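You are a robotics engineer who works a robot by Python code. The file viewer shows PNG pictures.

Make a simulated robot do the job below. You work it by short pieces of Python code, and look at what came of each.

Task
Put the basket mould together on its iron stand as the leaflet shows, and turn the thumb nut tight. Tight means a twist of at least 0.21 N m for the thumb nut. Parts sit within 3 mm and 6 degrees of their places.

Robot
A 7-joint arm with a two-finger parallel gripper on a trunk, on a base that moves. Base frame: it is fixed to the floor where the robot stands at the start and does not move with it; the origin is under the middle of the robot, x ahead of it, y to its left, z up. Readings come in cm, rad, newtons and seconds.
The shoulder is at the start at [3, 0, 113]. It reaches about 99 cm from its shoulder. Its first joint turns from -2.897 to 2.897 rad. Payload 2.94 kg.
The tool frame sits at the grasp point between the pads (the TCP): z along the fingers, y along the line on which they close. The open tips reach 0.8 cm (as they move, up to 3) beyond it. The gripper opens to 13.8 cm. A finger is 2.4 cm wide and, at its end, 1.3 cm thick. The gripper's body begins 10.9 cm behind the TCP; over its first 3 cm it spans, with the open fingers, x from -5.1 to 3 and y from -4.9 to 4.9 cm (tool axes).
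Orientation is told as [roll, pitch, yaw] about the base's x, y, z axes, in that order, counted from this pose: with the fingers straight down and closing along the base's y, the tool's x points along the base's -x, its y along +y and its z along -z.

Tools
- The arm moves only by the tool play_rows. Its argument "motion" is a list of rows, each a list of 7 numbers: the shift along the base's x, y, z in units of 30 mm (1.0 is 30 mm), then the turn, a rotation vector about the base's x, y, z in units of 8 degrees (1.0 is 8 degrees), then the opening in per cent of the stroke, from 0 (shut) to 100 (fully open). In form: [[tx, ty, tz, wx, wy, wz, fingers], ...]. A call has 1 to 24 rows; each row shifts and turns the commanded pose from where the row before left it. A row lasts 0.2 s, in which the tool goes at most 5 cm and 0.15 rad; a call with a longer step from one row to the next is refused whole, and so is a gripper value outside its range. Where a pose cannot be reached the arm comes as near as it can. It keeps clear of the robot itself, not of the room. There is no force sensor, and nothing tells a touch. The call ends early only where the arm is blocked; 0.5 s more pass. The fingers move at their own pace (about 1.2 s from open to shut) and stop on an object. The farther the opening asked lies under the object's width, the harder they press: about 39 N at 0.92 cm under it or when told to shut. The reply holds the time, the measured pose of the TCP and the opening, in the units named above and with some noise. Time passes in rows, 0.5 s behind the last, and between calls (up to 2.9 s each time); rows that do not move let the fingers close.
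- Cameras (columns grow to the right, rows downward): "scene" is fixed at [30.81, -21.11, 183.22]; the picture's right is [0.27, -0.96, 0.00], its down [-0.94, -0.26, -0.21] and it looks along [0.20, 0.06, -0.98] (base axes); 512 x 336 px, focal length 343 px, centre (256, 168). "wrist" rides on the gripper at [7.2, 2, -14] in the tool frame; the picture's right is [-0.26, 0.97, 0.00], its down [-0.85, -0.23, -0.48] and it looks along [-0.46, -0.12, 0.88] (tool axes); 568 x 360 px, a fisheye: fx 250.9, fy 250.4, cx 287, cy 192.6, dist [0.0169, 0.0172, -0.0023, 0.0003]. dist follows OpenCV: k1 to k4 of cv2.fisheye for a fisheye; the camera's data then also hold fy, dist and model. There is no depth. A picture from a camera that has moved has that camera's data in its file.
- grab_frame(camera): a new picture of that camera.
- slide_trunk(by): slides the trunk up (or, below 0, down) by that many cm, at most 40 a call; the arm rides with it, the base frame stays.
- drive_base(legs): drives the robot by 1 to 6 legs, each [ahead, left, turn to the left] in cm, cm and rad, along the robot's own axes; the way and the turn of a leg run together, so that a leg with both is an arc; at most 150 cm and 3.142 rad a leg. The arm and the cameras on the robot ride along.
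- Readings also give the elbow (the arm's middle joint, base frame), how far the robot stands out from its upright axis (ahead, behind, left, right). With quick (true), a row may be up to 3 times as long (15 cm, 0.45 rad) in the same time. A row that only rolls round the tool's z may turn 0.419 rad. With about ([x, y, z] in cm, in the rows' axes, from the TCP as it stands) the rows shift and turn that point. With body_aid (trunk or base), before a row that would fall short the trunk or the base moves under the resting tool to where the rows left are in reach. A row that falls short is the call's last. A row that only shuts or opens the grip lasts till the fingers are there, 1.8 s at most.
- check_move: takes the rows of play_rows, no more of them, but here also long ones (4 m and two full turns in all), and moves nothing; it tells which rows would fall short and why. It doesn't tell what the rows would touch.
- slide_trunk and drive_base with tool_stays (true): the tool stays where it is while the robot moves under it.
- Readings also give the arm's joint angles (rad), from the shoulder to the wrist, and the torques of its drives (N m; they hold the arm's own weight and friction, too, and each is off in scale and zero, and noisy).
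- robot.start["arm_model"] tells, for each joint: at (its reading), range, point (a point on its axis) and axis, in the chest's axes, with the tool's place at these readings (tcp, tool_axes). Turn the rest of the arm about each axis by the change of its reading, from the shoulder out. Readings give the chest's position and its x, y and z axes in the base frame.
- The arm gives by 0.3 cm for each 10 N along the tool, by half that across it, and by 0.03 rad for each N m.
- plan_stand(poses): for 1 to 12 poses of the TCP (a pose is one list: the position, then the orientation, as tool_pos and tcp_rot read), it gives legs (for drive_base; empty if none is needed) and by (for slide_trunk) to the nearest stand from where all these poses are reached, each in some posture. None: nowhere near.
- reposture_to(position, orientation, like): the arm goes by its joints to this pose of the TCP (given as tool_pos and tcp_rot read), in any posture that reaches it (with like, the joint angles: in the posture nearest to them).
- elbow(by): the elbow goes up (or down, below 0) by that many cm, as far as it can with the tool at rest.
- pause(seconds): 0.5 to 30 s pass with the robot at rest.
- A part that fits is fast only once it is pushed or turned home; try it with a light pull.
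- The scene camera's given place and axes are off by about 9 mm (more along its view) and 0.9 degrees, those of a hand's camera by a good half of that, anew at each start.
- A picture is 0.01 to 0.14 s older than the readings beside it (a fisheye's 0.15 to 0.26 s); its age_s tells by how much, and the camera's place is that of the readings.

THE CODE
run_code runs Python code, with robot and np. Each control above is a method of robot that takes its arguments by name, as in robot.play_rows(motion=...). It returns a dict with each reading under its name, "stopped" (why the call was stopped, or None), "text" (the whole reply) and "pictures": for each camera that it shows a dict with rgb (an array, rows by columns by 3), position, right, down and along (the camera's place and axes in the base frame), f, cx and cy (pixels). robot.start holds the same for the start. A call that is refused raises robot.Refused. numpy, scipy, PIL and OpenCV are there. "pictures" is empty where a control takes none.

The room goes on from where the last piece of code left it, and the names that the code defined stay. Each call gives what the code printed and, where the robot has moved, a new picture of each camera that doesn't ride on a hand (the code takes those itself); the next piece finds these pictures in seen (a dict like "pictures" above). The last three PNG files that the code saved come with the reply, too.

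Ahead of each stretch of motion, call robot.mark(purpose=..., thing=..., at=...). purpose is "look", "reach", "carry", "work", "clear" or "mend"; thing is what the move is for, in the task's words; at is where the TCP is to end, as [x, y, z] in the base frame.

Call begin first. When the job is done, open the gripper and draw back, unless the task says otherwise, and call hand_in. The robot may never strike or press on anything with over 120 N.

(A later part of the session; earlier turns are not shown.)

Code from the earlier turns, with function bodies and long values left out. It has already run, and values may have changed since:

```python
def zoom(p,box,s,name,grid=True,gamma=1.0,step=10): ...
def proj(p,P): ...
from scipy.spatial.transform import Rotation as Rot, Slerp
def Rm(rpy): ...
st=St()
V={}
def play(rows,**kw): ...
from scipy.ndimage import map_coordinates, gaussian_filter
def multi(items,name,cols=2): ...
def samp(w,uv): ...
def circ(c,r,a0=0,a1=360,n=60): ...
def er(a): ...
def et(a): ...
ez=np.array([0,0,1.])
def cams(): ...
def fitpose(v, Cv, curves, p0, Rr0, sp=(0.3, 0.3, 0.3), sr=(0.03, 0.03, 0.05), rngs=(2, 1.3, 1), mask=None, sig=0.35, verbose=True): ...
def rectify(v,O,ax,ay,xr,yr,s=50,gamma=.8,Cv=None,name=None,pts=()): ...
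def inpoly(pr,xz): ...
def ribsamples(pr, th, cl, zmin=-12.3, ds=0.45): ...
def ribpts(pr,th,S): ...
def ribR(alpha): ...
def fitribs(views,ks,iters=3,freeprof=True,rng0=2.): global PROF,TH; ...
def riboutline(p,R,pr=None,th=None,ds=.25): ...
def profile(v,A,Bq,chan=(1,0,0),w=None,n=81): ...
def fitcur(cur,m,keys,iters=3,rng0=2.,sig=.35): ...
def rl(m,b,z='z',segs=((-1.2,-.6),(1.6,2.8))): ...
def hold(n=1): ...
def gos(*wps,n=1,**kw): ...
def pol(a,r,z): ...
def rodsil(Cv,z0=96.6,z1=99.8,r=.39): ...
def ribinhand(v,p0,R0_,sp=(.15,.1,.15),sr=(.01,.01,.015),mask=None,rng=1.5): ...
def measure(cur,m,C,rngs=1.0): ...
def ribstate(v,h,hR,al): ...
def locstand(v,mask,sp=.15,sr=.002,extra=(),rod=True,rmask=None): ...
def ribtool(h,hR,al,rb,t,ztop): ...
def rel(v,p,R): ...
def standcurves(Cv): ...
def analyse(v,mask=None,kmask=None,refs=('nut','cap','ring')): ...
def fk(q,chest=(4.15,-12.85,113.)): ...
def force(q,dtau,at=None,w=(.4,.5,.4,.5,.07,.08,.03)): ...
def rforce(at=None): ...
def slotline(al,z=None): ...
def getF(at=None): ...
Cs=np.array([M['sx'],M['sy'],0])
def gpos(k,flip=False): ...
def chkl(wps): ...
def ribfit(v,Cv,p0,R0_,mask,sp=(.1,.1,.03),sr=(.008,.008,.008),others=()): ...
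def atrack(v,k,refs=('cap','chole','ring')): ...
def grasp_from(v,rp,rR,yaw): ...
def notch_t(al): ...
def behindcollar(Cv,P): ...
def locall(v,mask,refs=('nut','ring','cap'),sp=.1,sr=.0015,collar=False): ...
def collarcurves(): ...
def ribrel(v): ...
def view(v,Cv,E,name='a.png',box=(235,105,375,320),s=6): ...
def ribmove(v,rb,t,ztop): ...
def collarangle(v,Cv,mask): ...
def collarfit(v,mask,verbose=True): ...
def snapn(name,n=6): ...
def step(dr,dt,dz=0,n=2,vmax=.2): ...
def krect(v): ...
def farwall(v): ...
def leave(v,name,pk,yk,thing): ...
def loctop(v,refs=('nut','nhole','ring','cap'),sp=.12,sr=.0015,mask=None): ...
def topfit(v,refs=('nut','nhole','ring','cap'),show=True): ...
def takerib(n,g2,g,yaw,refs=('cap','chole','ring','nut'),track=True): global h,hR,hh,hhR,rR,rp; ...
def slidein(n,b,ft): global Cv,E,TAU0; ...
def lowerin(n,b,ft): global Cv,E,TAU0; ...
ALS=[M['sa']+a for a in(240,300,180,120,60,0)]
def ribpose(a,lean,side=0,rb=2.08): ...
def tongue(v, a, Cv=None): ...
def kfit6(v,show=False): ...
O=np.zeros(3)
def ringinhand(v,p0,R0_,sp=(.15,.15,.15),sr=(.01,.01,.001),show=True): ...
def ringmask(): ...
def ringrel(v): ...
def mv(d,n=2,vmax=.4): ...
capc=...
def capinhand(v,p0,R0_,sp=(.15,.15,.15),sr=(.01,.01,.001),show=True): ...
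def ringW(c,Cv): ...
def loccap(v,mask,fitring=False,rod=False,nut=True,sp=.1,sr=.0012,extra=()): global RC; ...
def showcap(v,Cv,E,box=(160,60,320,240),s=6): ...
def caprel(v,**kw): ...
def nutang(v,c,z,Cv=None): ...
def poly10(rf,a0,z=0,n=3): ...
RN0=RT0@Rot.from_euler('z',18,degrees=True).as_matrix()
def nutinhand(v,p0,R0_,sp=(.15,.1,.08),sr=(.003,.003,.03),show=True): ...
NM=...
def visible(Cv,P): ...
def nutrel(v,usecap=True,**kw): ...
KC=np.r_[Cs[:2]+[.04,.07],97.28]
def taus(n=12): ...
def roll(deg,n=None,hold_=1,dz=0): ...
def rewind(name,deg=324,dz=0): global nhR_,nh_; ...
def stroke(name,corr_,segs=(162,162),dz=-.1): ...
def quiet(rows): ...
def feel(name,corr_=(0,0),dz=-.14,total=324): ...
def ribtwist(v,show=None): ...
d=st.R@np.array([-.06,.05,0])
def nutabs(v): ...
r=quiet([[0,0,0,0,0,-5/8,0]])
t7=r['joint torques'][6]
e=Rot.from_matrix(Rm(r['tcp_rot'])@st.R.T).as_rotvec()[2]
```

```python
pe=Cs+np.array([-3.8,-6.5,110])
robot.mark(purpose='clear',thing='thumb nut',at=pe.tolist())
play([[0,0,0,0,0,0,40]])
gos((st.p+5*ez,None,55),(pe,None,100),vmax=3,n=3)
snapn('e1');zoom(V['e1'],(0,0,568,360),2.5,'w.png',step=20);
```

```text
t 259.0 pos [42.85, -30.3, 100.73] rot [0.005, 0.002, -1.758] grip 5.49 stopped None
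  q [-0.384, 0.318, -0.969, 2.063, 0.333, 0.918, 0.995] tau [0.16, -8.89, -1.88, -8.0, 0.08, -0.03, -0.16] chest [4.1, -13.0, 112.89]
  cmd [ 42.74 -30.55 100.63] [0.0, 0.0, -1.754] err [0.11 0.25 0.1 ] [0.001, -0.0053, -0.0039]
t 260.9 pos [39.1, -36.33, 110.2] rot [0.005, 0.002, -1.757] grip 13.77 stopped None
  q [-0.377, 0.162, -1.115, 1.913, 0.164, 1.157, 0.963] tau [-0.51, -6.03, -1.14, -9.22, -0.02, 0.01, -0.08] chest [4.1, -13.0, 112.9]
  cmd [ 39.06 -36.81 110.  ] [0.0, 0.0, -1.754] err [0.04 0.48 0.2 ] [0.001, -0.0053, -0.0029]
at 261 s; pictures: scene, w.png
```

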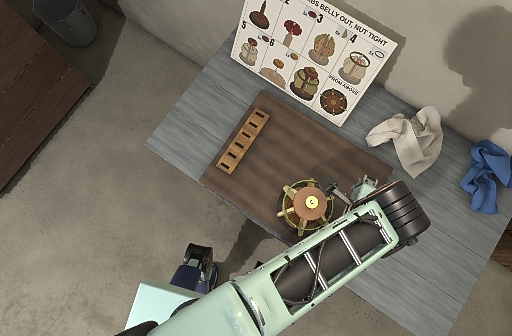

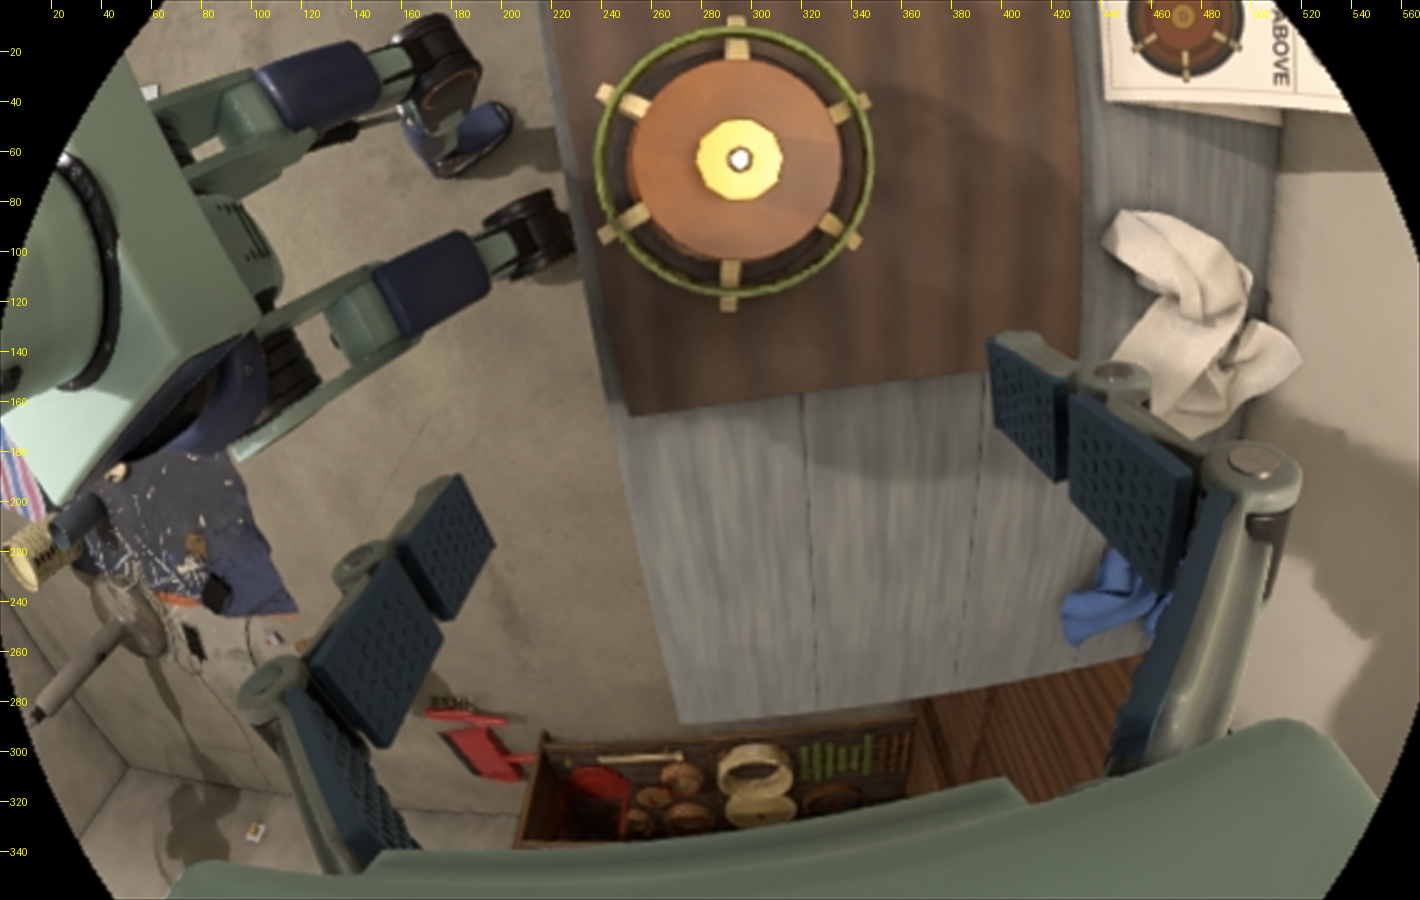

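```python
v='e1';Cv=cams()[v];print(Cv['position']-Cs)
c,R_,_=fitpose(v,Cv,[(circ(O,.36,n=20),dict(chan=[0,0,1],thr=4))],np.r_[Cs[:2],100.1],np.eye(3),sp=(.3,.3,.01),sr=(.001,.001,.001),rngs=(2.5,1.5,1),verbose=False);print('rod',c-Cs)
g_,R_,_=fitpose(v,Cv,[(circ(O,6.52,n=90),dict(chan=[-.5,1,-.5],thr=2,rng=1.2))],np.r_[c[:2],93.42],np.eye(3),sp=(.3,.3,.2),sr=(.01,.01,.001),rngs=(1.6,1.2,1),verbose=False);print('ring',g_-[*c[:2],0],np.degrees(R_[:2,2]))
k_,R_,_=fitpose(v,Cv,capc[:1],np.r_[c[:2],97.28],np.eye(3),sp=(.3,.3,.2),sr=(.01,.01,.001),rngs=(1.6,1.2,1),verbose=False);print('cap',k_-[*c[:2],0],np.degrees(R_[:2,2]))
for i,a in enumerate(ALS):
    o=[]
    for rr,z in((5.4,94.2),(7.5,90.9)):
        ts=np.linspace(-1.1,1.1,221);P=np.r_[c[:2],z]+rr*er(a)+ts[:,None]*et(a)
        g=np.gradient(gaussian_filter(samp(V[v],proj(Cv,P))[:,1],4));o.append(round(float((ts[g.argmax()]+ts[g.argmin()])/2),2))
    print('rib',i+1,o)
rectify(v,np.r_[c[:2],93],np.array([1.,0,0]),np.array([0,1.,0]),(-9,9),(-9,9),50,gamma=.75,name='a.png');
```

```text
[ -1.02  -0.13 123.67]
rod [  0.     0.04 100.1 ]
ring [ 0.1  -0.05 93.61] [-0.04  0.04]
cap [ 0.09 -0.02 97.37] [0.06 0.04]
rib 1 [-0.13, -0.14]
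rib 2 [-0.12, -0.14]
rib 3 [-0.1, -0.12]
rib 4 [-0.16, -0.17]
rib 5 [-0.11, -0.2]
rib 6 [-0.23, -0.24]
at 261 s; pictures: a.png
```

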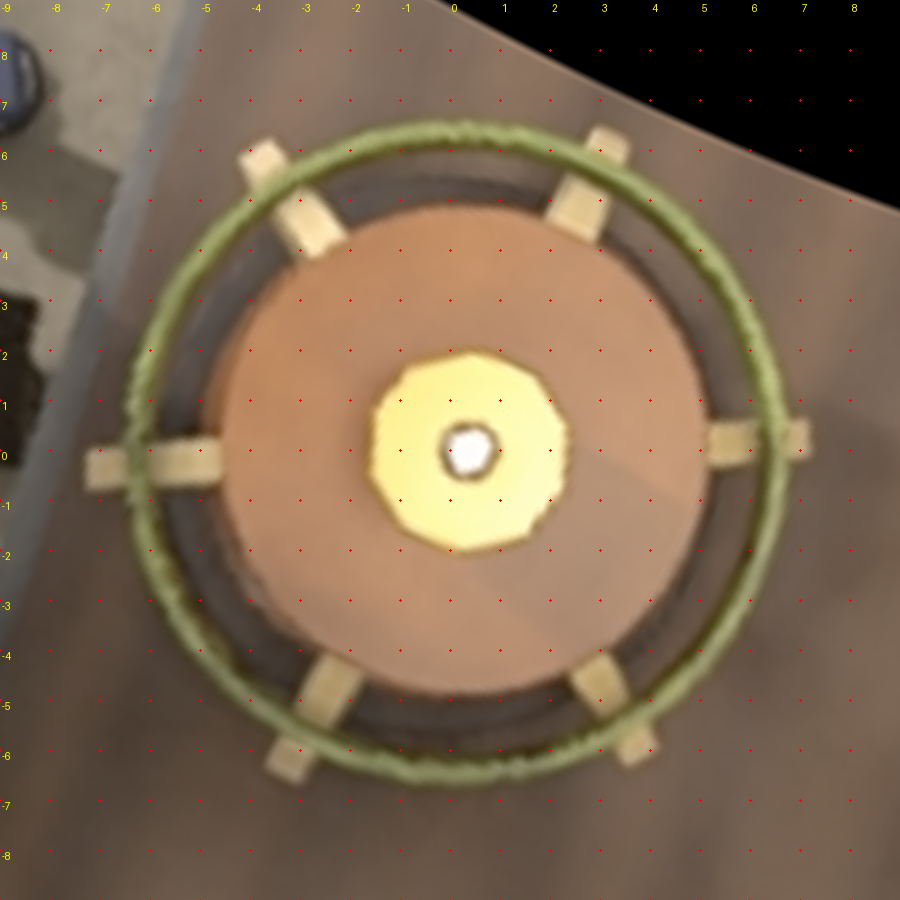

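Request:
hand_in()

```text
Handed in.
```

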